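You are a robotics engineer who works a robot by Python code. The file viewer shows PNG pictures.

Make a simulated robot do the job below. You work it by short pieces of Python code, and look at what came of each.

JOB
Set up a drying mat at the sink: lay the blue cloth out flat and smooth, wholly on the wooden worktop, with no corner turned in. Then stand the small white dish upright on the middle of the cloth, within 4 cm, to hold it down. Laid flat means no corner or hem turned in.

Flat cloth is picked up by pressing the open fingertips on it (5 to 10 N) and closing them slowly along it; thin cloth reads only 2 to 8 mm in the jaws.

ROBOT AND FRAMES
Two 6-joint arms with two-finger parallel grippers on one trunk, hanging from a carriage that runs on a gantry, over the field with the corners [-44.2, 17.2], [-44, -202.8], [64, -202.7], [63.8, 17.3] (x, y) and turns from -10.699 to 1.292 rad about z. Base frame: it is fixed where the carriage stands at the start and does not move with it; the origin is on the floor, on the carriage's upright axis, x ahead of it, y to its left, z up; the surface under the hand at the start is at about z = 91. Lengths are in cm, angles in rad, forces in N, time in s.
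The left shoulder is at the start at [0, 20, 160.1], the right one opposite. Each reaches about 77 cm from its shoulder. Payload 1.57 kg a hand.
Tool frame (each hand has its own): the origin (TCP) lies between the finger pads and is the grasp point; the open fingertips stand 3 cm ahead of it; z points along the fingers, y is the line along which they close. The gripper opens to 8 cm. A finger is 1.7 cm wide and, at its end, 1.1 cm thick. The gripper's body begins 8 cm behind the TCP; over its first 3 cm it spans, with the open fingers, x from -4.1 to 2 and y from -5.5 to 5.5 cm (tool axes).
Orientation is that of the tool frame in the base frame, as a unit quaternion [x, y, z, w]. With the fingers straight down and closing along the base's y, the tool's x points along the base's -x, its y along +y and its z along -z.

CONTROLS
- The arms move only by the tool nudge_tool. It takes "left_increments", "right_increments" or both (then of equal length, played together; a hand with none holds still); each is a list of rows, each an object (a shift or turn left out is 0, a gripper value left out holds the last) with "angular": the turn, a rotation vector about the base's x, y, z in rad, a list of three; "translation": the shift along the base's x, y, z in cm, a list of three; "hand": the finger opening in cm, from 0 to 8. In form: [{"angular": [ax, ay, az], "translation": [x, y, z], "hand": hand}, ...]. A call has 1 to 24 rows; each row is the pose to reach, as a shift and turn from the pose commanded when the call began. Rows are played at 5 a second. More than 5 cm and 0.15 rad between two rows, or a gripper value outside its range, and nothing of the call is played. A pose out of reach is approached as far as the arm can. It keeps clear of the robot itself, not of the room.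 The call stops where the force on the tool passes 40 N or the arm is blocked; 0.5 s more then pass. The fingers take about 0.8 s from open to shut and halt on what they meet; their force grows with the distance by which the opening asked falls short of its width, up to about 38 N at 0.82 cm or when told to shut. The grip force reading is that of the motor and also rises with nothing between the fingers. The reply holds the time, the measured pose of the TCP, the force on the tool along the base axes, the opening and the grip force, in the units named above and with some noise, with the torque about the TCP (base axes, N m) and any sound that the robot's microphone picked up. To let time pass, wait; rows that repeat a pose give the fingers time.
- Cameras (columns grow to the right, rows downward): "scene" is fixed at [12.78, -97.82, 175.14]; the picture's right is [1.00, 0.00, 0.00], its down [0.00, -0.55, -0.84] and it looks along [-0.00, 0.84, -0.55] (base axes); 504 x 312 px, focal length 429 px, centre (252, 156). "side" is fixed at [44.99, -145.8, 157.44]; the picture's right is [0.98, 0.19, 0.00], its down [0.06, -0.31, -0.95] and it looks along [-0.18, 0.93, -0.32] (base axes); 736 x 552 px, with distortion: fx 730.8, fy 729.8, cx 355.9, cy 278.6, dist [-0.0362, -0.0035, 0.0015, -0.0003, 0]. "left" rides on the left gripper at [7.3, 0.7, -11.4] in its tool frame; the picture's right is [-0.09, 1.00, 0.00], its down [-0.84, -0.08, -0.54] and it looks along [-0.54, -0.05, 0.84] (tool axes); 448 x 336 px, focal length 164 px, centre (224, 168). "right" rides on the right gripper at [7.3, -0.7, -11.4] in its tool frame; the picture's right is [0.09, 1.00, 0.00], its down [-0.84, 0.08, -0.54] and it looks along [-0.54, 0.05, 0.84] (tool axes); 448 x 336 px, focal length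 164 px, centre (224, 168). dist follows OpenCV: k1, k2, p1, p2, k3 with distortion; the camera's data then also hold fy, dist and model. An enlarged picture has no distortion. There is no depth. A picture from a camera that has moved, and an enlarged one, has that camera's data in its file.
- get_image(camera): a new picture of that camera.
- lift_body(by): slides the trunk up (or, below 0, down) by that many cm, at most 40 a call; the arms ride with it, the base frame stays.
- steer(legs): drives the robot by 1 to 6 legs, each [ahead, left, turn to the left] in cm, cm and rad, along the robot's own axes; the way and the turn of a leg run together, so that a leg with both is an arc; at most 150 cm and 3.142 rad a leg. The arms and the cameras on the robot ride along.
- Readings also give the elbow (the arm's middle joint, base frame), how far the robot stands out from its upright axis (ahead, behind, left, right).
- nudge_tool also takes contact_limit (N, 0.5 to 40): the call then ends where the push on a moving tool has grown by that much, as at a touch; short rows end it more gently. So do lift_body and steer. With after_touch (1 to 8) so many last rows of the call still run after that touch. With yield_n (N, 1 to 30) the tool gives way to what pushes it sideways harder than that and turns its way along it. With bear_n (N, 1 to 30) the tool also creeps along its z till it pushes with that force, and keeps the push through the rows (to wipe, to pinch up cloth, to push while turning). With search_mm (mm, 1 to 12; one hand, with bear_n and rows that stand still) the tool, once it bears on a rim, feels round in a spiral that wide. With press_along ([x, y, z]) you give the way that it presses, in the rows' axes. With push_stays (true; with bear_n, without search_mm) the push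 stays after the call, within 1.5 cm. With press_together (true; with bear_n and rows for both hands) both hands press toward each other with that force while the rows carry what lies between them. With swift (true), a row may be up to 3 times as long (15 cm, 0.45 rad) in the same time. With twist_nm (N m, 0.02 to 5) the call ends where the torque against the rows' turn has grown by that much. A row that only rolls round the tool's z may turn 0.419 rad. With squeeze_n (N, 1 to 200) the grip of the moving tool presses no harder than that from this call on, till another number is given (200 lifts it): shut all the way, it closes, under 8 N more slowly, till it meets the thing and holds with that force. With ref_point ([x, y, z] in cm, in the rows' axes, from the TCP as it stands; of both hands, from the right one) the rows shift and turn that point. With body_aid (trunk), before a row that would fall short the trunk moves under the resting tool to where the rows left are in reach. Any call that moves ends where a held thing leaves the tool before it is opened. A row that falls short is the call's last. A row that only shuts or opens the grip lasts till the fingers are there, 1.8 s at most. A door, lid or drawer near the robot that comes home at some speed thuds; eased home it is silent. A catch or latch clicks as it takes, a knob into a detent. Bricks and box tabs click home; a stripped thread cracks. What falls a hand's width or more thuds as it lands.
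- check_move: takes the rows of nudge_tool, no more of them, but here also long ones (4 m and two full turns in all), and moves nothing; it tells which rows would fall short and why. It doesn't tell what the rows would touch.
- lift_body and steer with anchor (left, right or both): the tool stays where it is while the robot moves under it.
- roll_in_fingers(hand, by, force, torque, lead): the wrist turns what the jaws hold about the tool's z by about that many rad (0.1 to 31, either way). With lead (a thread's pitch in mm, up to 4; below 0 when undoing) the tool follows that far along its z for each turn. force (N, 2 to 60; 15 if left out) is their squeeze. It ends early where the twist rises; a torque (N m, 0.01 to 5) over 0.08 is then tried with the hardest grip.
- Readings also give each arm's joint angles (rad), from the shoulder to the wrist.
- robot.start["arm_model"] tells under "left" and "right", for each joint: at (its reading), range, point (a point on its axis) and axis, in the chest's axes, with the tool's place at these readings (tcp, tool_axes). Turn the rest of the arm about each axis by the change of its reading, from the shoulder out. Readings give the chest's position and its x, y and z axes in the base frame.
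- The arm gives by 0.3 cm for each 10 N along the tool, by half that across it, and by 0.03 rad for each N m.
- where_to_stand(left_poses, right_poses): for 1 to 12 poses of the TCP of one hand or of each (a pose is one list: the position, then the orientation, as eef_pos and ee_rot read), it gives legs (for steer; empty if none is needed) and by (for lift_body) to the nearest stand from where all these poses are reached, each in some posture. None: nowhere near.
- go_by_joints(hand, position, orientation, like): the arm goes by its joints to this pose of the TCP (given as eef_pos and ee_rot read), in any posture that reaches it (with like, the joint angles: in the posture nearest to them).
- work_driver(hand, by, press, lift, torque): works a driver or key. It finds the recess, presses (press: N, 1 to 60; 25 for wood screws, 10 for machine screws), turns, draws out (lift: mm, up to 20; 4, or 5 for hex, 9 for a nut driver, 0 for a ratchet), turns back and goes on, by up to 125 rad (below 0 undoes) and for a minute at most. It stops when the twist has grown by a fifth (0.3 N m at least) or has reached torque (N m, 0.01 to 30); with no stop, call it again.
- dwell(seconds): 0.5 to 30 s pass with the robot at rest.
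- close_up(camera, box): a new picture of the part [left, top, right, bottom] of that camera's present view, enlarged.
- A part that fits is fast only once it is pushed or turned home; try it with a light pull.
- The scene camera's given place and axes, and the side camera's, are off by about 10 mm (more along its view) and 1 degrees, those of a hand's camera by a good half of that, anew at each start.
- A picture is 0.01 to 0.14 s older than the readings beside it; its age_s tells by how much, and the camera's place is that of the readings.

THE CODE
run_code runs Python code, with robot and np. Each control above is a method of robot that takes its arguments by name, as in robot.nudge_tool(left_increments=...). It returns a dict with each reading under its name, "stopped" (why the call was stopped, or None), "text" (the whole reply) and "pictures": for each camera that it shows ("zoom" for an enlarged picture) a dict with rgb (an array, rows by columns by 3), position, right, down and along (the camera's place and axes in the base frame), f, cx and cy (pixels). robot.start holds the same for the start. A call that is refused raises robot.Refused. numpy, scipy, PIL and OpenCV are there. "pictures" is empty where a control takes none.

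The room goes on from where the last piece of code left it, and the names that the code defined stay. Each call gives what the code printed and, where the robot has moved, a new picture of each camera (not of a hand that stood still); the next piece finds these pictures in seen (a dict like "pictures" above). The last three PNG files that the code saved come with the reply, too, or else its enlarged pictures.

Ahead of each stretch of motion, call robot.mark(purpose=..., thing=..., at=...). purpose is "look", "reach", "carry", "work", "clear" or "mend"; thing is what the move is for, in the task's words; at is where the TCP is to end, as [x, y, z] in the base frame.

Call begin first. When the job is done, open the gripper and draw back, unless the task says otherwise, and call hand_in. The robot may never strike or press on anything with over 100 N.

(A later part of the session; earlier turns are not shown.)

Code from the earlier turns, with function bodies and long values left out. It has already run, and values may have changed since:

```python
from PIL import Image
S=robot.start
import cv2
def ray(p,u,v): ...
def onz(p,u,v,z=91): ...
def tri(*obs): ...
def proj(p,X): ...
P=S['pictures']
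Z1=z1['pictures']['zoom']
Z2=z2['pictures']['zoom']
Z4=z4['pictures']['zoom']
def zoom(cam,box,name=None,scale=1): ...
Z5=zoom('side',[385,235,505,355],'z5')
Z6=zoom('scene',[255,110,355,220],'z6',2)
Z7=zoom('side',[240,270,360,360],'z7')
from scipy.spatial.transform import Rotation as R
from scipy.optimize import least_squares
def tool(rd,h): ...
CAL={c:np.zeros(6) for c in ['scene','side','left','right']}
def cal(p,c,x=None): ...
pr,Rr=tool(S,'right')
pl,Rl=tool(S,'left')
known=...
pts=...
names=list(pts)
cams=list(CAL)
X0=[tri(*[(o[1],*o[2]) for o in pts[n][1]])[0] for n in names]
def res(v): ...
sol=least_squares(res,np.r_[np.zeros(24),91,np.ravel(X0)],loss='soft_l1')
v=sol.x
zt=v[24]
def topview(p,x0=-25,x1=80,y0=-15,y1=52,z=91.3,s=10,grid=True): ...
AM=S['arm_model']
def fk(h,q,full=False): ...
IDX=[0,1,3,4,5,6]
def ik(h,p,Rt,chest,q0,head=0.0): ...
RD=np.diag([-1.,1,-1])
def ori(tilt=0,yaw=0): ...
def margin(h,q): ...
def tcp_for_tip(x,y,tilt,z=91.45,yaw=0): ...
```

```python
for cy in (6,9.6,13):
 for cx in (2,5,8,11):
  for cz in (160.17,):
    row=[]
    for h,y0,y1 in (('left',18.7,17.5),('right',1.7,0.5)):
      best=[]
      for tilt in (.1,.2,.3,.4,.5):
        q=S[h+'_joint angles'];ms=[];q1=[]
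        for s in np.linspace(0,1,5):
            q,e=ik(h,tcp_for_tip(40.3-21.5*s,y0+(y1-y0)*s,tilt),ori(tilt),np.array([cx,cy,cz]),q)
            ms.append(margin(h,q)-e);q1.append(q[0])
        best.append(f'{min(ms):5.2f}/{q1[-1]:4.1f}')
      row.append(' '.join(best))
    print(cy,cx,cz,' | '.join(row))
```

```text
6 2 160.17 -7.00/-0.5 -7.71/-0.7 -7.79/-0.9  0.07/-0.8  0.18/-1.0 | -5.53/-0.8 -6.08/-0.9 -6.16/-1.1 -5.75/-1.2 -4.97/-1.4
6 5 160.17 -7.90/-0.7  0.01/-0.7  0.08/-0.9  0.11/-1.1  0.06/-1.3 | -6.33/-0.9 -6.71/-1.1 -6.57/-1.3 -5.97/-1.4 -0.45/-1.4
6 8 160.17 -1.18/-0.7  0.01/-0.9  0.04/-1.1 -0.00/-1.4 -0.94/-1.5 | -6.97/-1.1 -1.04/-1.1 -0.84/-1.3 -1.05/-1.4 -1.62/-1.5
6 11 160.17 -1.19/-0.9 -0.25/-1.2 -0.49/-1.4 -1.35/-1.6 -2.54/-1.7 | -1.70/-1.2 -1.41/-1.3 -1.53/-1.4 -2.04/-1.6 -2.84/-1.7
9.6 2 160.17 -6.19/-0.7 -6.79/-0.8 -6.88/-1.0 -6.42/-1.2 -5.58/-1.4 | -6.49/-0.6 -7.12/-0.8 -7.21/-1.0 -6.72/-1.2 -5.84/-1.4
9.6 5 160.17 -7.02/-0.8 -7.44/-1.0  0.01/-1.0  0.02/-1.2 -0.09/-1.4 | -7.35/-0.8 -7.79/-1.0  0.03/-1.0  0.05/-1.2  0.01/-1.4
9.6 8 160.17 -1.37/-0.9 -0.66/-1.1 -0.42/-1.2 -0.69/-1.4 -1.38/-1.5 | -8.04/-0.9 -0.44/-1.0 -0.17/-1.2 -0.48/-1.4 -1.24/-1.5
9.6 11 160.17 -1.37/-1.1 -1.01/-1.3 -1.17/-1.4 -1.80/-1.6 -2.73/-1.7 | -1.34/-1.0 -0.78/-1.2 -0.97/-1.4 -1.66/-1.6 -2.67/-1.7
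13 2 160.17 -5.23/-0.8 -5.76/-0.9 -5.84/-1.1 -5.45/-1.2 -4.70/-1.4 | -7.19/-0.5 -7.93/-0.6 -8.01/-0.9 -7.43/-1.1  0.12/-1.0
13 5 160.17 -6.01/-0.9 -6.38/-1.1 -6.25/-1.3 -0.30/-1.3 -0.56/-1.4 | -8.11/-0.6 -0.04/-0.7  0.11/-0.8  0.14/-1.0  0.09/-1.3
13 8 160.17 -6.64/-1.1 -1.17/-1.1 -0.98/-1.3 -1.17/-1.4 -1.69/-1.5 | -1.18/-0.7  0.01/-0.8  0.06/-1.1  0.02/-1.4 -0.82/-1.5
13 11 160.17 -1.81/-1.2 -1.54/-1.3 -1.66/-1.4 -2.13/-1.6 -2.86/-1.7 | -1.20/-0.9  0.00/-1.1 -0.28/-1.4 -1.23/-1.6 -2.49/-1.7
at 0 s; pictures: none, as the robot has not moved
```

```python
QG={'left':[-.3,0.2,0,0.9,0,-.8,0],'right':[-.3,0.2,0,0.9,0,-.8,0]}
for cz in (160.17,161.5,163):
 for cx in (4,5.5,7,8.5,10):
    row=[]
    for h,y0,y1 in (('left',18.7,17.5),('right',1.7,0.5)):
      best=[]
      for tilt in (.2,.3,.4):
        q=QG[h];ms=[]
        for s in np.linspace(0,1,5):
            q,e=ik(h,tcp_for_tip(40.3-21.5*s,y0+(y1-y0)*s,tilt),ori(tilt),np.array([cx,9.6,cz]),np.r_[q[:3],max(q[3],.6),q[4:]])
            ms.append(margin(h,q)-e)
        best.append(f'{ms[0]:5.2f}/{min(ms[1:]):5.2f}')
      row.append('  '.join(best))
    print(cz,cx,' | '.join(row))
```

```text
160.17 4 -0.95/-0.40  -0.06/ 0.03   0.21/ 0.05 | -1.16/-0.22  -0.32/ 0.05   0.14/ 0.07
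160.17 5.5 -0.18/-0.47   0.25/ 0.01   0.36/ 0.01 | -0.40/-0.28   0.19/ 0.03   0.31/ 0.03
160.17 7  0.20/-0.58   0.24/-0.20   0.32/-0.34 |  0.17/-0.36   0.25/ 0.00   0.32/-0.12
160.17 8.5  0.13/-0.71   0.20/-0.53   0.29/-0.86 |  0.15/-0.48   0.20/-0.29   0.29/-0.66
160.17 10  0.09/-0.88   0.17/-0.90   0.27/-1.42 |  0.10/-0.64   0.17/-0.68   0.26/-1.25
161.5 4 -1.91/ 0.03  -1.11/ 0.09  -0.57/ 0.11 | -2.12/ 0.04  -1.33/ 0.11  -0.81/ 0.13
161.5 5.5 -1.16/ 0.02  -0.37/ 0.07   0.09/ 0.07 | -1.37/ 0.04  -0.60/ 0.09  -0.11/ 0.09
161.5 7 -0.42/ 0.01   0.17/ 0.04   0.28/ 0.03 | -0.64/ 0.03   0.08/ 0.06   0.22/ 0.04
161.5 8.5  0.16/ 0.00   0.31/ 0.01   0.39/-0.21 |  0.07/ 0.02   0.28/ 0.03   0.35/-0.05
161.5 10  0.20/-0.15   0.26/-0.22   0.35/-0.77 |  0.22/ 0.00   0.27/-0.02   0.35/-0.64
163 4 -3.03/-0.52  -2.29/ 0.09  -1.81/ 0.18 | -3.24/-0.63  -2.51/ 0.03  -2.04/ 0.16
163 5.5 -2.29/ 0.10  -1.57/ 0.14  -1.12/ 0.14 | -2.50/ 0.05  -1.79/ 0.16  -1.35/ 0.16
163 7 -1.56/ 0.09  -0.87/ 0.11  -0.46/ 0.10 | -1.78/ 0.10  -1.10/ 0.13  -0.70/ 0.11
163 8.5 -0.86/ 0.07  -0.19/ 0.08   0.11/ 0.05 | -1.08/ 0.09  -0.43/ 0.10  -0.03/ 0.06
163 10 -0.18/ 0.06   0.20/ 0.05   0.27/ 0.00 | -0.41/ 0.07   0.12/ 0.07   0.21/ 0.01
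at 0 s; pictures: none, as the robot has not moved
```

```python
for cx in (6,7.5,9):
    cz=160.17;cy=0
    best=[]
    for tilt in (.25,.3,.35,.4):
        q=QG['left'];ms=[]
        for s in np.linspace(0,1,5):
            q,e=ik('left',tcp_for_tip(40.5-20.5*s,19.0-1.0*s,tilt),ori(tilt),np.array([cx,cy,cz]),np.r_[q[:3],max(q[3],.6),q[4:]])
            ms.append(margin('left',q)-e)
        best.append(f'{ms[0]:5.2f}/{min(ms[1:]):5.2f}')
    print(cx,'left',*best)
    for yaw in (.4,.6,.8,1.0):
      best=[]
      for tilt in (.25,.3,.35,.4,.5):
        q=QG['right'];ms=[]
        for s in np.linspace(0,1,5):
            q,e=ik('right',tcp_for_tip(41.5-20.5*s,-1.5-1.0*s,tilt,yaw=yaw),ori(tilt,yaw),np.array([cx,cy,cz]),np.r_[q[:3],max(q[3],.6),q[4:]])
            ms.append(margin('right',q)-e)
        best.append(f'{ms[0]:5.2f}/{min(ms[1:]):5.2f}')
      print('   right yaw',yaw,*best)
```

```text
6 left  0.20/ 0.09  0.24/ 0.16  0.29/ 0.23  0.35/ 0.30
   right yaw 0.4 -1.53/ 0.05 -1.08/ 0.09 -0.70/ 0.14 -0.38/ 0.18  0.04/ 0.24
   right yaw 0.6 -1.54/ 0.08 -1.10/ 0.14 -0.72/ 0.21 -0.40/ 0.27  0.01/ 0.38
   right yaw 0.8 -1.69/ 0.10 -1.29/ 0.16 -0.95/ 0.23 -0.68/ 0.29 -0.37/ 0.43
   right yaw 1.0 -1.95/ 0.08 -1.62/ 0.14 -1.36/ 0.19 -1.16/ 0.24 -1.00/ 0.34
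7.5 left  0.16/ 0.10  0.21/ 0.16  0.26/ 0.23  0.33/ 0.30
   right yaw 0.4 -0.80/ 0.04 -0.35/ 0.08  0.04/ 0.12  0.16/ 0.15  0.25/ 0.19
   right yaw 0.6 -0.80/ 0.08 -0.36/ 0.14  0.04/ 0.19  0.16/ 0.25  0.25/ 0.35
   right yaw 0.8 -0.93/ 0.09 -0.53/ 0.16 -0.19/ 0.23  0.06/ 0.29  0.16/ 0.43
   right yaw 1.0 -1.19/ 0.08 -0.86/ 0.14 -0.60/ 0.19 -0.41/ 0.24 -0.27/ 0.34
9 left  0.14/ 0.10  0.19/ 0.16  0.25/ 0.23  0.31/ 0.30
   right yaw 0.4 -0.05/ 0.03  0.17/ 0.06  0.26/ 0.10  0.32/ 0.12  0.37/ 0.14
   right yaw 0.6 -0.03/ 0.07  0.17/ 0.12  0.26/ 0.18  0.32/ 0.23  0.37/ 0.30
   right yaw 0.8 -0.20/ 0.09  0.12/ 0.16  0.22/ 0.22  0.27/ 0.29  0.32/ 0.43
   right yaw 1.0 -0.45/ 0.08 -0.12/ 0.14  0.10/ 0.19  0.16/ 0.25  0.19/ 0.34
at 0 s; pictures: none, as the robot has not moved
```

```python
def rows_to(rd,h,p,Rt,n,hand=None,ease=True):
    p0,R0=tool(rd,h);w0=rd[h+'_width']
    rv=R.from_matrix(Rt@R0.T).as_rotvec() if Rt is not None else np.zeros(3)
    out=[]
    for i in range(1,n+1):
        s=i/n
        if ease: s=0.5*s+0.5*(3*s*s-2*s**3)
        r={'translation':list(map(float,(np.array(p)-p0)*s)),'angular':list(map(float,rv*s))}
        if hand is not None: r['hand']=float(np.clip(w0+(hand-w0)*min(1,1.3*i/n),0,8))
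        out.append(r)
    return out
def show(rd):
    for k in ['stopped','t','left_eef_pos','left_ee_rot','left_force','left_width','left_finger_force','left_joint angles','right_eef_pos','right_ee_rot','right_force','right_width','right_joint angles','robot x, y, heading','chest position']:
        print(k,rd.get(k))
TL=tcp_for_tip(40.6,19.0,.35,z=92.4);TR=tcp_for_tip(41.7,-0.5,.35,z=92.4,yaw=.42)
print(TL,TR)
robot.mark(purpose='reach',thing='blue cloth',at=list(map(float,TL)))
r=robot.steer(legs=[[9,0,0]]);show(r)
L=rows_to(r,'left',TL,ori(.35),6);Rr_=rows_to(r,'right',TR,ori(.35,.42),6,hand=5)
c=robot.check_move(left_increments=L,right_increments=Rr_);print(c['text'])
```

```text
[40.37 19.   95.51] [41.49 -0.59 95.51]
stopped None
t 1.3
left_eef_pos [40.91, 19.96, 99.95]
left_ee_rot [0.0, 0.969, 0.0, 0.247]
left_force [0.5, 0.4, 0.4]
left_width 8.02
left_finger_force 0.1
left_joint angles [0.0, -0.12, 0.0, 1.403, 0.0, -0.784, 0.0]
right_eef_pos [42.49, -0.07, 100.04]
right_ee_rot [0.001, 1.0, 0.0, 0.0]
right_force [0.5, 0.0, 0.3]
right_width 8.01
right_joint angles [-0.538, 0.686, 0.0, 0.276, 0.0, -0.96, 0.538]
robot x, y, heading [8.94, 0.2, 0.004]
chest position [8.83, -0.03, 160.09]
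right hand would fall short: row 2 (row 2: joint 5 at its end (1 is at the shoulder); short by 0.7 cm and 0.105 rad; another posture of the arm reaches the last pose; with body_aid the robot looks for a place from which the rows are in reach)
at 1 s; pictures: scene, right, left, side
```

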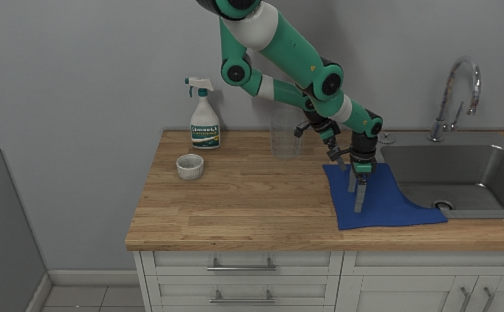

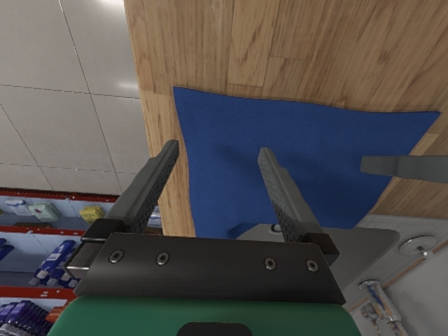

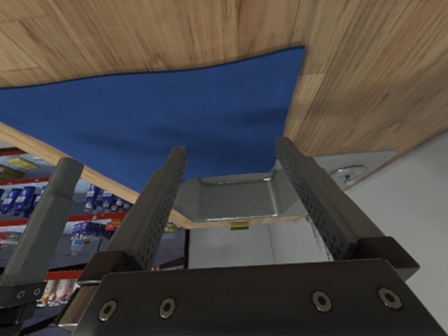

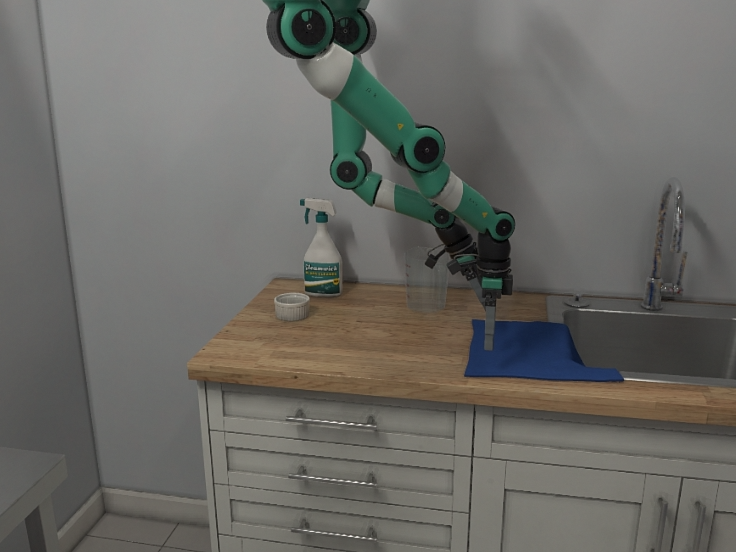

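```python
Q=seen
cr=cal(Q['right'],'right');cl=cal(Q['left'],'left')
print('nl',onz(cr,173.5,86.5,91.2),'fl',onz(cr,441,112,91.4),onz(cl,305,45.5,91.4),'mid',onz(cr,300,101,91.2),onz(cl,170,70,91.2))
print('tri nl',tri((cr,173.5,86.5),(cal(P['right'],'right'),535/3,465/3)),'tri fl',tri((cl,305,45.5),(cal(P['left'],'left'),280,125),(cr,441,112)))
Image.fromarray(np.hstack([topview(cr,25,65,-12,35,s=12),topview(cl,25,65,-12,35,s=12)])).save('t1.png')
Z8=zoom('side',[390,235,490,325],'z8')
Z9=zoom('scene',[255,95,345,175],'z9',2)
def joint_rows(rd,h,p,Rt,n,hand=None,qg=None):
    ch=np.array(rd['chest position']);hd=rd['robot x, y, heading'][2]
    Rc=R.from_euler('z',hd).as_matrix()
    q0=np.array(rd[h+'_joint angles']);q1,e=ik(h,p,Rt,ch,QG[h] if qg is None else qg,hd)
    p0,R0=tool(rd,h);a0,B0=fk(h,q0);a0=Rc@a0+ch;B0=Rc@B0;w0=rd[h+'_width']
    out=[]
    for i in range(1,n+1):
        s=i/n;s=0.5*s+0.5*(3*s*s-2*s**3)
        a,B=fk(h,q0+(q1-q0)*s);a=Rc@a+ch+(p0-a0)*(1-s);B=Rc@B
        r_={'translation':list(map(float,a-p0)),'angular':list(map(float,R.from_matrix(B@R0.T).as_rotvec()))}
        if hand is not None: r_['hand']=float(np.clip(w0+(hand-w0)*min(1,1.3*i/n),0,8))
        out.append(r_)
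    return out,q1,e
Rr_,q1,e=joint_rows(r,'right',TR,ori(.35,.42),6,hand=5);print(q1,e)
for x in Rr_: print(np.array(x['translation']),np.array(x['angular']))
c=robot.check_move(left_increments=L,right_increments=Rr_);print(c['text'])
```

```text
nl [37.9  -5.56 91.2 ] fl [37.52 27.23 91.4 ] [37.55 26.51 91.4 ] mid [38.01  9.42 91.2 ] [38.33 15.32 91.2 ]
tri nl (array([37.95, -5.66, 90.85]), [0.0069193047551168296, 0.006919304755122915]) tri fl (array([37.36, 26.35, 91.85]), [0.04354770206015978, 0.15181796554326835, 0.1926919438551388])
[-0.56  0.31  0.    0.69 -0.08 -0.65  0.2 ] 3.4091401625402743e-10
[ 0.03 -0.02 -0.87] [ 0.01 -0.04  0.06]
[ 0.01 -0.07 -1.99] [ 0.03 -0.1   0.13]
[-0.14 -0.16 -3.05] [ 0.05 -0.17  0.21]
[-0.41 -0.28 -3.85] [ 0.06 -0.24  0.3 ]
[-0.73 -0.42 -4.32] [ 0.07 -0.3   0.37]
[-1.   -0.52 -4.53] [ 0.07 -0.34  0.42]
right hand would fall short: row 4, 5, 6 (row 4: joint 3 at its end (1 is at the shoulder); short by 0.4 cm and 0.052 rad; another posture of the arm reaches the last pose; with body_aid the robot looks for a place from which the rows are in reach)
at 1 s; pictures: scene, side, t1.png, z8.png, z9.png
```

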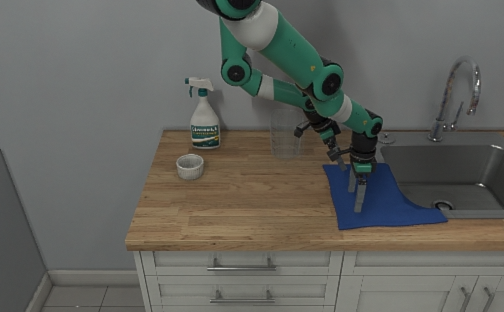

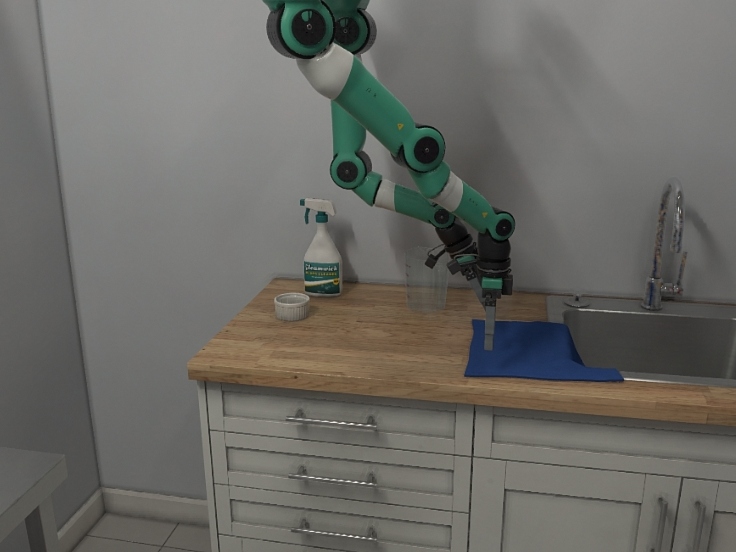

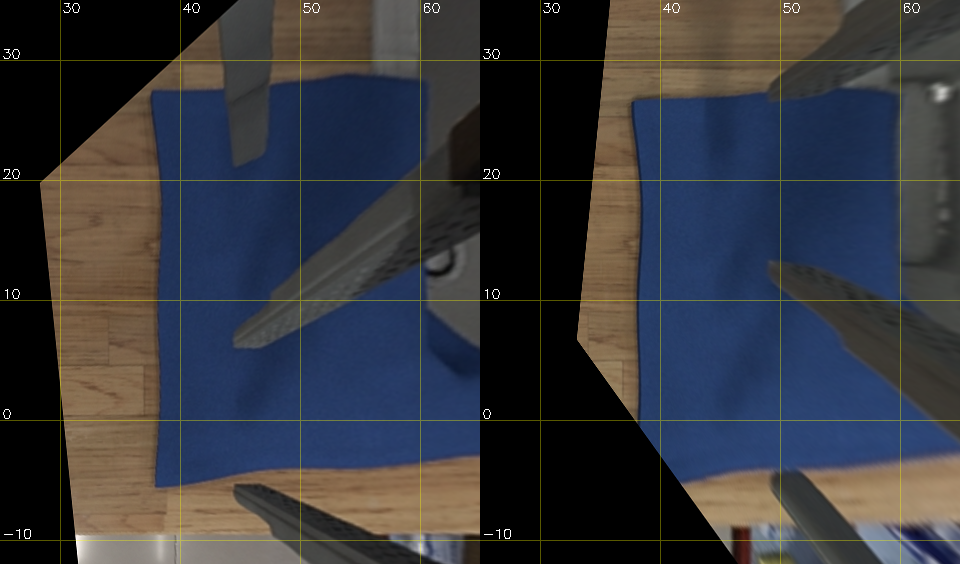

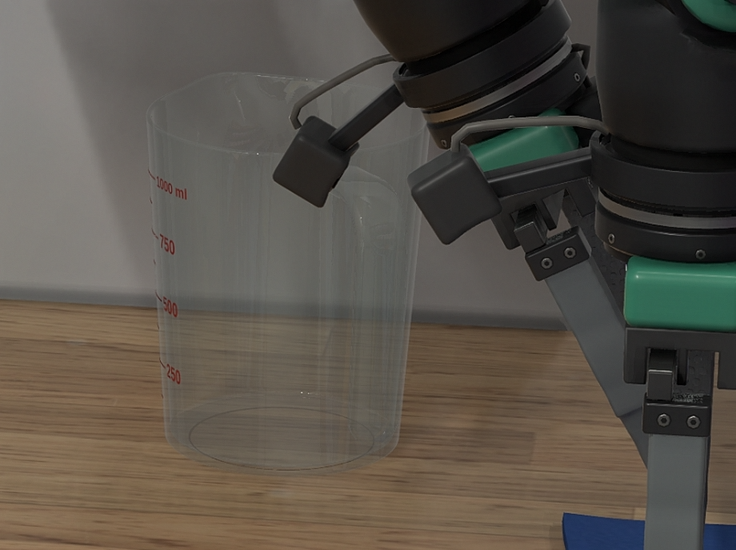

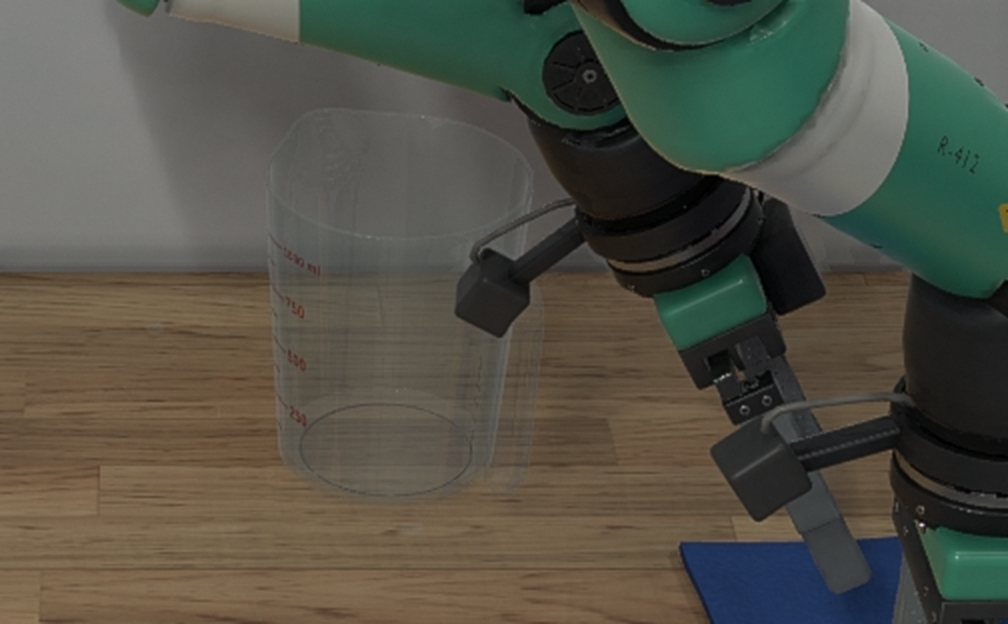

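```python
print('handle top',tri((cal(Z8,'side'),380,192),(cal(Z9,'scene'),530/2,295/2),(cal(P['left'],'left'),385,198)))
print('handle low',tri((cal(Z9,'scene'),510/2,488/2),(cal(P['left'],'left'),320,72)))
def shaped(rd,h,p,Rt,sp,sr,hand=None):
    p0,R0=tool(rd,h);w0=rd[h+'_width'];rv=R.from_matrix(Rt@R0.T).as_rotvec();n=len(sp);out=[]
    for i,(a,b) in enumerate(zip(sp,sr)):
        r_={'translation':list(map(float,(np.array(p)-p0)*a)),'angular':list(map(float,rv*b))}
        if hand is not None: r_['hand']=float(np.clip(w0+(hand-w0)*min(1,1.3*(i+1)/n),0,8))
        out.append(r_)
    return out
TR=tcp_for_tip(41.7,0.0,.35,z=92.4,yaw=.42)
L=rows_to(r,'left',TL,ori(.35),7)
for sp,sr in [([.1,.25,.45,.65,.82,.94,1],[.2,.42,.62,.78,.9,.97,1]),([.15,.33,.52,.7,.85,.95,1],[.24,.48,.7,.85,.94,.98,1]),([.18,.36,.54,.7,.85,.95,1],[.15,.33,.52,.7,.85,.95,1]),([.05,.15,.3,.5,.72,.9,1],[.24,.48,.7,.85,.94,.98,1])]:
    Rr_=shaped(r,'right',TR,ori(.35,.42),sp,sr,hand=5)
    q=np.array(r['right_joint angles']);p0,R0=tool(r,'right');o=[]
    for x in Rr_:
        q,e=ik('right',p0+x['translation'],R.from_rotvec(x['angular']).as_matrix()@R0,np.array(r['chest position']),np.r_[q[:3],max(q[3],.5),q[4:]]);o.append(f'{e:.1f}(el{q[3]:.2f} w{q[5]:.2f})')
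    print(*o)
    c=robot.check_move(left_increments=L,right_increments=Rr_);print(c['text'])
```

```text
handle top (array([ 29.83,  27.27, 104.12]), [0.6975551865974409, 0.3278418658858233, 0.5053533841941416])
handle low (array([29.77, 27.37, 93.8 ]), [0.24131816094439146, 0.24131816094438296])
0.5(el0.42 w-0.96) 0.4(el0.64 w-0.96) 0.0(el0.75 w-0.91) 0.0(el0.74 w-0.82) 0.0(el0.71 w-0.73) 0.0(el0.68 w-0.67) 0.0(el0.65 w-0.64)
right hand would fall short: row 2, 3, 4, 5, 6, 7 (row 2: joint 3 at its end (1 is at the shoulder); short by 0.7 cm and 0.157 rad; another posture of the arm reaches the last pose; with body_aid the robot looks for a place from which the rows are in reach)
0.5(el0.46 w-0.96) 0.1(el0.70 w-0.96) 0.0(el0.76 w-0.88) 0.0(el0.75 w-0.78) 0.0(el0.71 w-0.71) 0.0(el0.68 w-0.66) 0.0(el0.65 w-0.64)
right hand would fall short: row 1, 2, 3, 4, 5, 6, 7 (row 1: joint 3 at its end (1 is at the shoulder); short by 0.3 cm and 0.07 rad; another posture of the arm reaches the last pose; with body_aid the robot looks for a place from which the rows are in reach)
0.1(el0.41 w-0.96) 0.0(el0.58 w-0.96) 0.0(el0.64 w-0.89) 0.0(el0.68 w-0.82) 0.0(el0.67 w-0.73) 0.0(el0.66 w-0.67) 0.0(el0.65 w-0.64)
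every row is in reach
0.7(el0.44 w-0.96) 0.7(el0.69 w-0.96) 0.0(el0.85 w-0.94) 0.0(el0.84 w-0.85) 0.0(el0.78 w-0.75) 0.0(el0.70 w-0.68) 0.0(el0.65 w-0.64)
right hand would fall short: row 1, 2, 3, 4, 5, 6, 7 (row 1: joint 3 at its end (1 is at the shoulder); short by 0.2 cm and 0.07 rad; another posture of the arm reaches the last pose; with body_aid the robot looks for a place from which the rows are in reach)
at 1 s; pictures: scene, side
```

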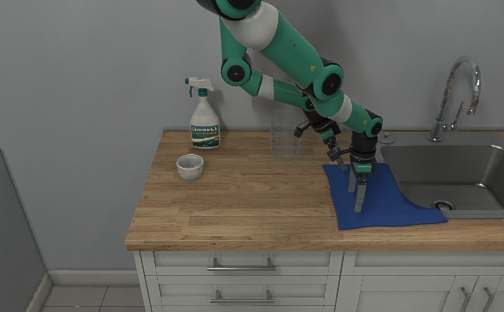

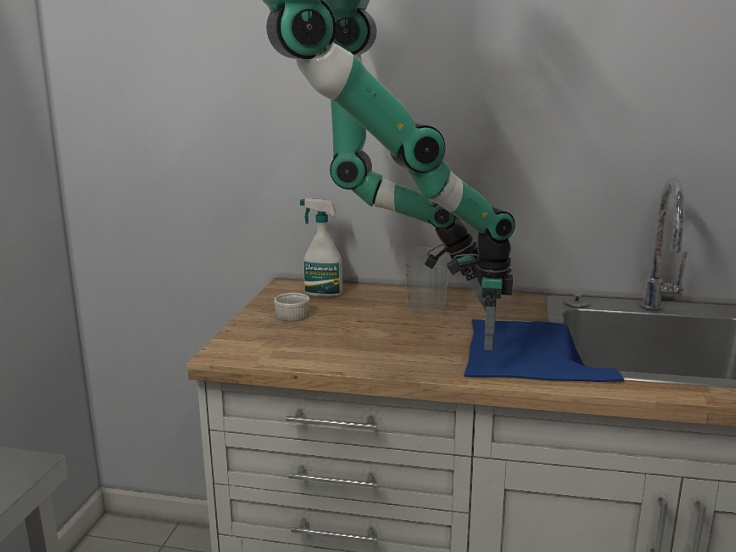

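```python
TL=tcp_for_tip(40.6,18.6,.35,z=92.4)
L=rows_to(r,'left',TL,ori(.35),7)
Rr_=shaped(r,'right',TR,ori(.35,.42),[.18,.36,.54,.7,.85,.95,1],[.15,.33,.52,.7,.85,.95,1],hand=5)
robot.mark(purpose='reach',thing='blue cloth',at=list(map(float,TL)))
r=robot.nudge_tool(left_increments=L,right_increments=Rr_);show(r)
n=22
drag=[{'translation':[-20.5*i/n,-1.0*i/n,-0.9]} for i in range(1,n+1)]
print(robot.check_move(left_increments=drag,right_increments=drag)['text'])
Za=zoom('side',[440,280,660,410],'za')
```

```text
stopped None
t 3.6
left_eef_pos [40.45, 18.66, 95.5]
left_ee_rot [0.0, 0.985, 0.0, 0.175]
left_force [-1.1, 0.2, 0.8]
left_width 8.02
left_finger_force 0.1
left_joint angles [-0.058, 0.026, 0.0, 1.094, -0.028, -0.77, 0.075]
right_eef_pos [41.55, 0.05, 95.52]
right_ee_rot [-0.207, 0.963, 0.036, 0.171]
right_force [0.9, -0.9, 0.2]
right_width 5.0
right_joint angles [-0.585, 0.328, 0.0, 0.653, -0.096, -0.635, 0.229]
robot x, y, heading [8.97, 0.2, 0.004]
chest position [8.86, -0.03, 160.12]
every row is in reach
at 4 s; pictures: scene, right, left, side, za.png
```

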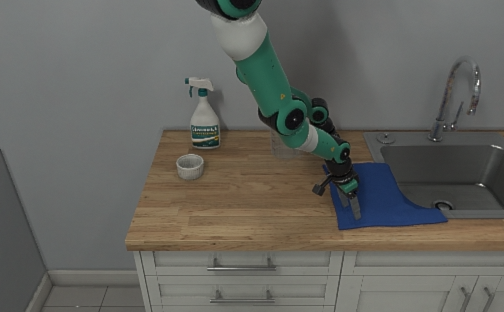

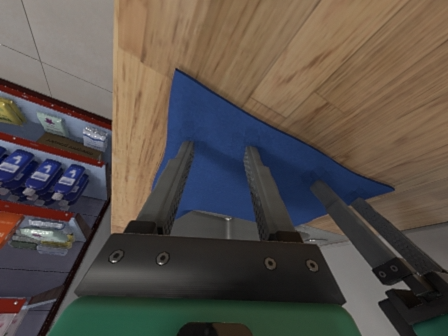

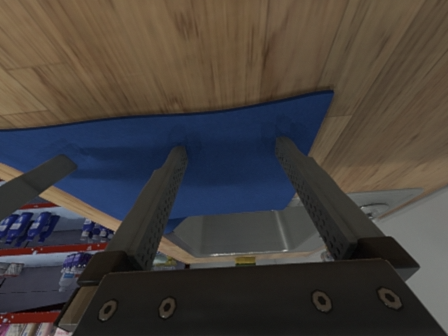

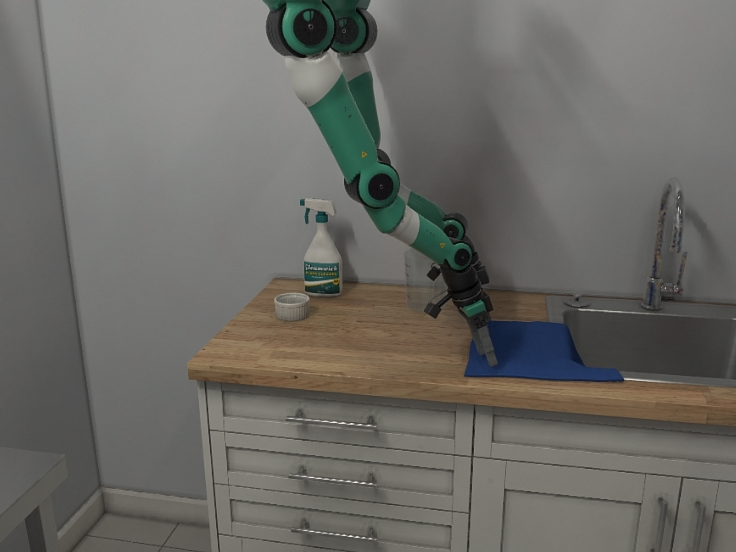

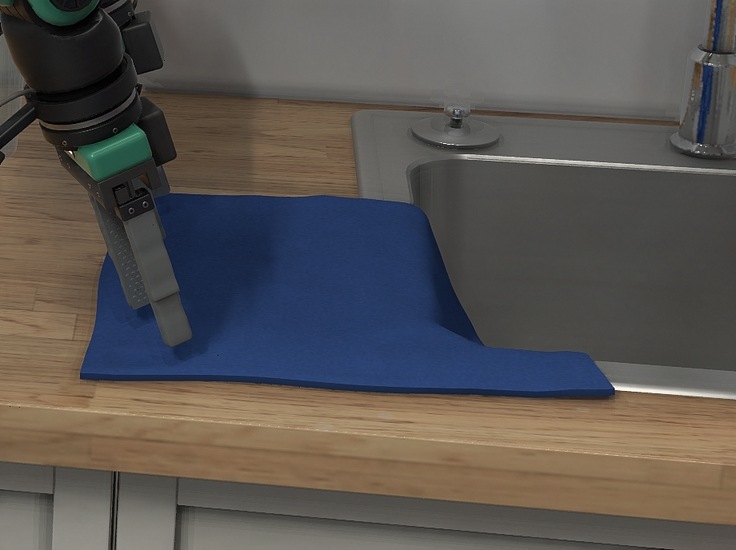

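```python
robot.mark(purpose='work',thing='blue cloth',at=[40.4,18.6,94.5])
dn=[{'translation':[0,0,-z]} for z in (0.25,0.45,0.5,0.5,0.5,0.5)]
r=robot.nudge_tool(left_increments=dn,right_increments=dn,bear_n=5,press_along=[0,0,-1]);print(r['text'])
if r['stopped'] is None and r['left_force'][2]>2.5 and r['right_force'][2]>2.5:
    robot.mark(purpose='work',thing='blue cloth',at=[20.0,17.6,94.4])
    dg=[{'translation':[-s,-s*0.05,0]} for s in (0.4,1.1,2,3,4,5)]
    r=robot.nudge_tool(left_increments=dg,right_increments=dg,bear_n=5,press_along=[0,0,-1]);print(r['text'])
Za=zoom('side',[400,270,640,410],'za')
```

```text
t: 5.1
left_eef_pos: [40.37, 18.65, 94.38]
left_ee_rot: [0.0, 0.985, 0.0, 0.175]
left_force: [-1.5, 0.6, 5.7]
left_mean force: [-0.51, 0.0, 3.05]
left_torque: [0.02, 0.03, 0.03]
left_width: 8.02
left_finger_force: 0.0
left_joint angles: [-0.058, 0.056, 0.0, 0.993, -0.033, -0.7, 0.079]
left_elbow: [13.99, 19.63, 130.29]
right_eef_pos: [41.61, 0.2, 94.32]
right_ee_rot: [-0.208, 0.962, 0.037, 0.172]
right_force: [-2.9, -1.5, 10.2]
right_mean force: [-1.2, -0.82, 5.31]
right_torque: [0.0, 0.04, 0.03]
right_width: 5.0
right_finger_force: 0.1
right_joint angles: [-0.585, 0.468, 0.0, 0.305, -0.138, -0.428, 0.274]
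right_elbow: [22.54, -10.66, 134.54]
left joints allow a turn about the tool's z of: [2.967, -2.793]
right joints allow a turn about the tool's z of: [2.618, -3.316]
trunk travel left (down, up): [-60.0, 3.6]
robot x, y, heading: [8.96, 0.2, 0.004]
stands out: [35.8, 9.4, 26.6, 28.7]
chest position: [8.91, 0.01, 160.15]
chest axes: [[1.0, 0.0, 0.0001], [0.0, 1.0, -0.0001], [-0.0001, 0.0001, 1.0]]
t: 7.0
left_eef_pos: [35.7, 18.34, 94.42]
left_ee_rot: [0.0, 0.984, 0.0, 0.177]
left_force: [1.2, -0.7, 4.8]
left_torque: [0.04, -0.04, 0.01]
left_width: 8.02
left_finger_force: 0.1
left_joint angles: [-0.087, -0.115, 0.0, 1.187, -0.047, -0.717, 0.119]
left_elbow: [8.83, 20.02, 129.72]
right_eef_pos: [36.7, -0.05, 94.43]
right_ee_rot: [-0.208, 0.962, 0.036, 0.174]
right_force: [1.4, 0.6, 4.7]
right_torque: [0.04, -0.03, -0.01]
right_width: 5.0
right_finger_force: 0.0
right_joint angles: [-0.682, 0.168, 0.0, 0.841, -0.148, -0.668, 0.36]
right_elbow: [15.52, -14.71, 130.83]
left joints allow a turn about the tool's z of: [3.142, -2.793]
right joints allow a turn about the tool's z of: [2.618, -3.316]
trunk travel left (down, up): [-60.0, 3.6]
robot x, y, heading: [8.97, 0.2, 0.004]
stands out: [30.9, 9.4, 26.8, 28.8]
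chest position: [8.96, 0.02, 160.12]
chest axes: [[1.0, 0.0, 0.0007], [0.0, 1.0, 0.0001], [-0.0007, -0.0001, 1.0]]
at 7 s; pictures: scene, right, left, side, za.png
```

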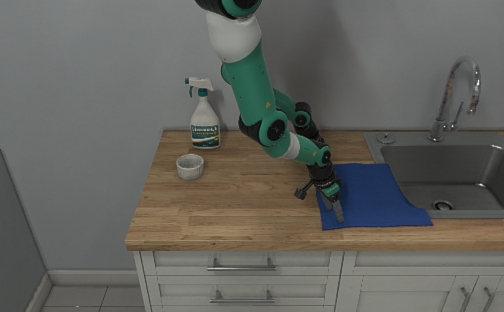

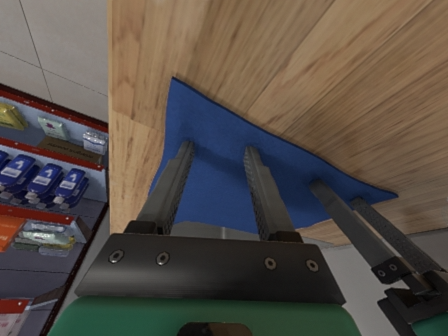

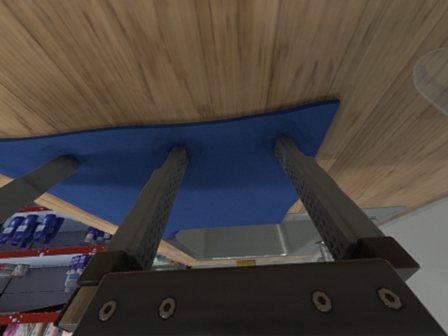

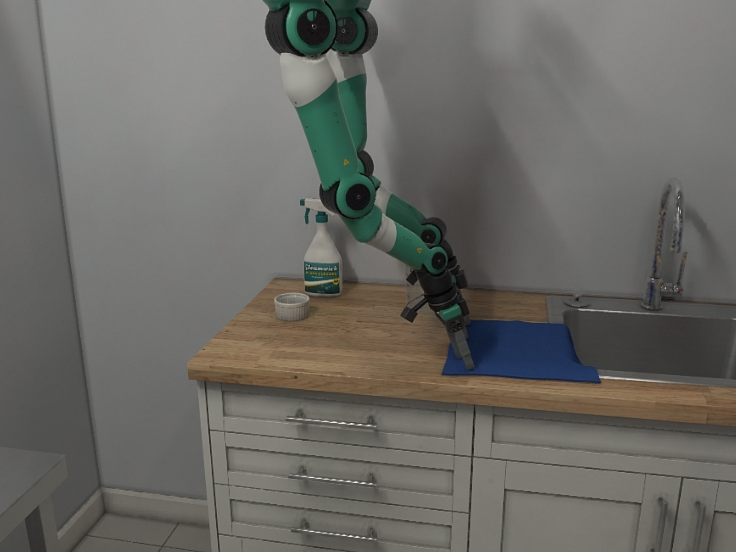

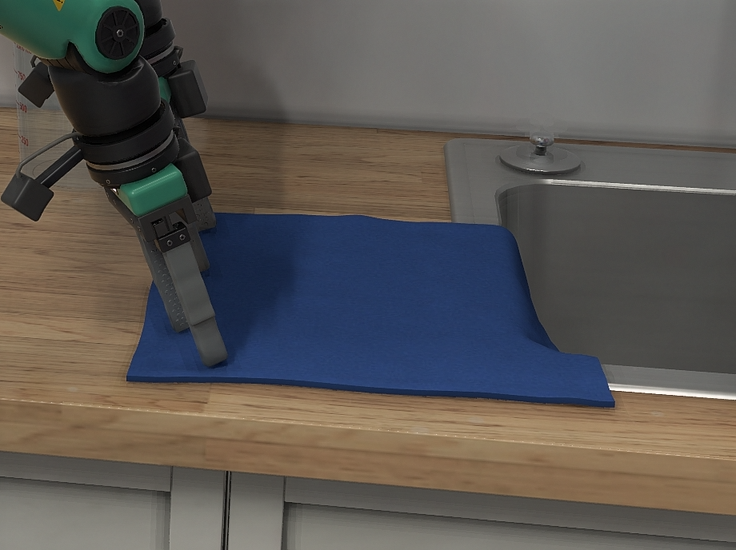

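```python
n=18
ss=[0.6*(i/n)+0.4*(3*(i/n)**2-2*(i/n)**3) for i in range(1,n+1)]
dg=[{'translation':[-15.5*s,-0.5*s,0]} for s in ss]
print(robot.check_move(left_increments=dg,right_increments=dg)['text'])
robot.mark(purpose='work',thing='blue cloth',at=[20.2,17.8,94.4])
r=robot.nudge_tool(left_increments=dg,right_increments=dg,bear_n=5,press_along=[0,0,-1]);show(r)
Za=zoom('side',[350,270,590,410],'za')
Zb=zoom('scene',[250,135,410,245],'zb',2)
Image.fromarray(topview(cal(Za,'side'),5,65,-15,40,s=14)).save('t2.png')
```

```text
every row is in reach
stopped None
t 11.6
left_eef_pos [20.15, 17.76, 94.3]
left_ee_rot [0.0, 0.984, 0.0, 0.177]
left_force [1.5, 0.3, 5.8]
left_width 8.02
left_finger_force 0.0
left_joint angles [-0.576, -0.539, 0.0, 1.456, -0.323, -0.639, 0.808]
right_eef_pos [21.28, -0.57, 94.4]
right_ee_rot [-0.209, 0.962, 0.037, 0.174]
right_force [1.3, -0.1, 6.0]
right_width 5.0
right_joint angles [-1.272, -0.178, 0.0, 1.246, -0.354, -0.859, 1.052]
robot x, y, heading [8.97, 0.2, 0.004]
chest position [8.96, 0.03, 160.12]
at 12 s; pictures: scene, right, left, side, za.png, zb.png, t2.png
```

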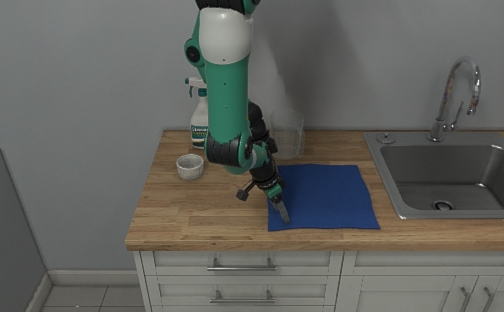

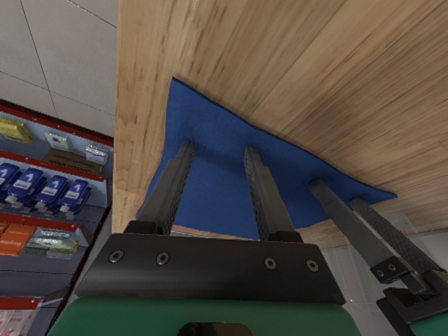

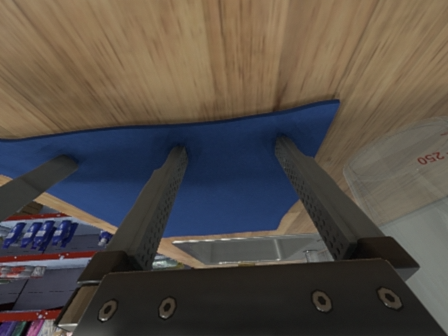

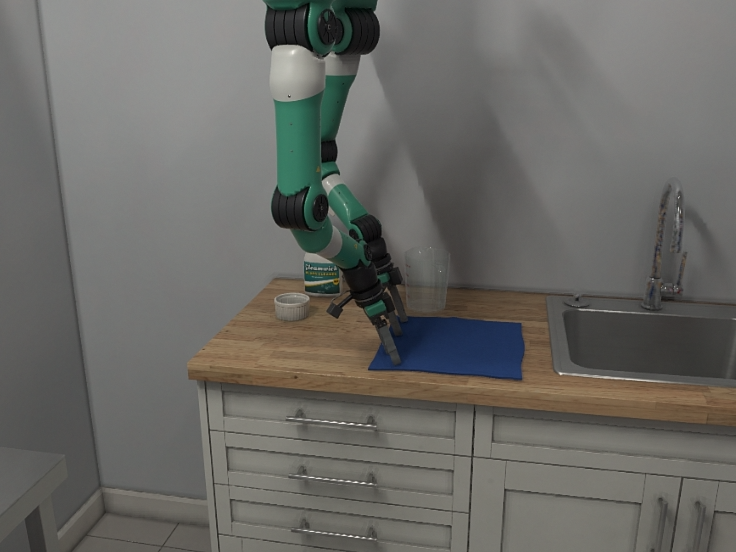

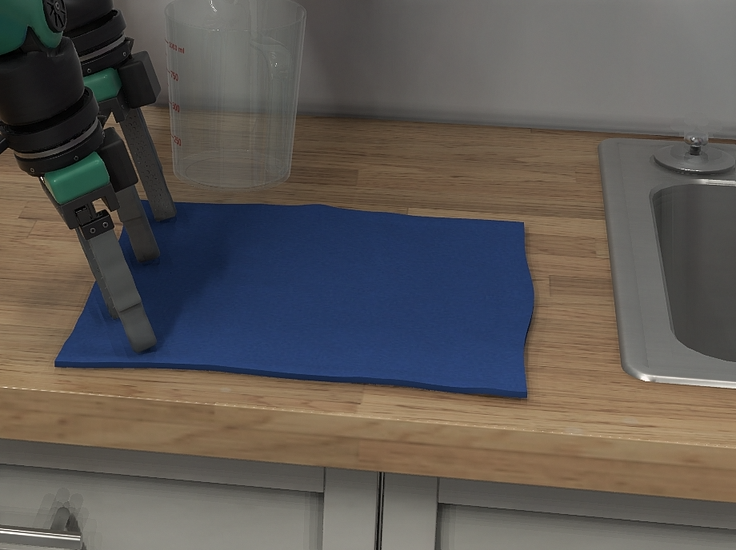

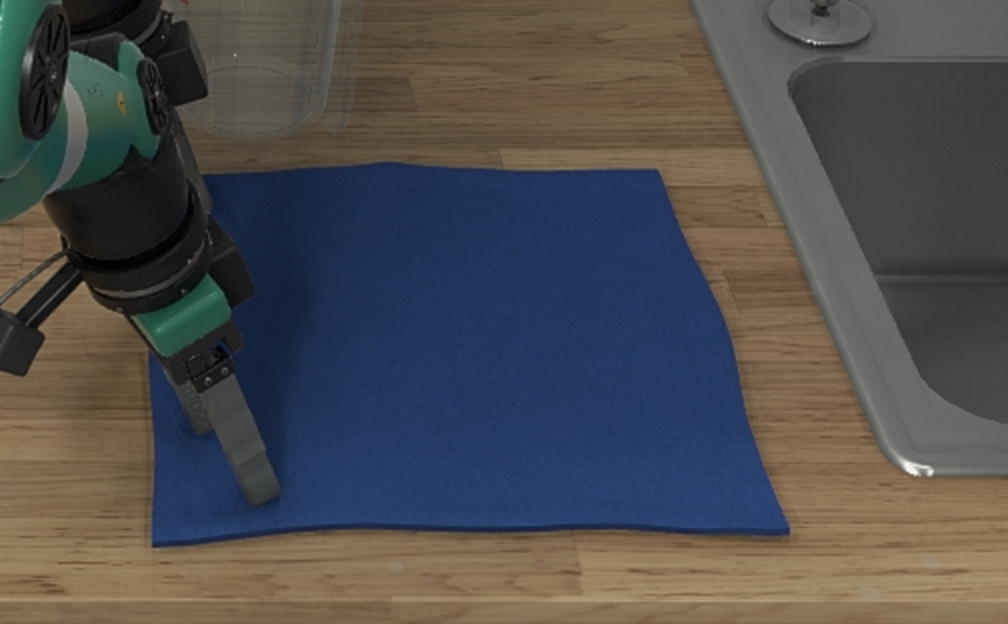

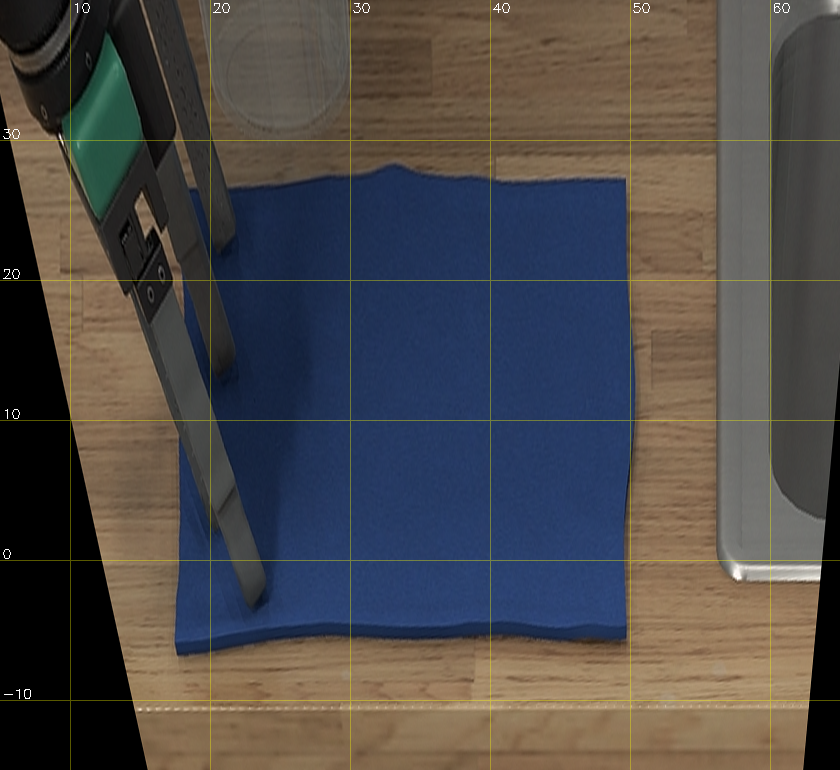

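```python
Zc=zoom('side',[470,305,560,390],'zc')
Image.fromarray(np.hstack([topview(cal(Zb,'scene'),12,56,-12,34,z=91.5,s=14),topview(cal(Za,'side'),12,56,-12,34,z=91.5,s=14)])).save('t2.png')
Zd=zoom('side',[262,282,322,327]);Ze=zoom('scene',[165,148,215,185])
a=Image.fromarray(Zd['rgb']);b=Image.fromarray(Ze['rgb'])
im=Image.new('RGB',(736+504,550));im.paste(a,(0,0));im.paste(b,(736,0));im.save('d.png')
print(Zd['f'],Ze['f'])
```

```text
8922.8 3614.2
at 12 s; pictures: zc.png, t2.png, d.png
```

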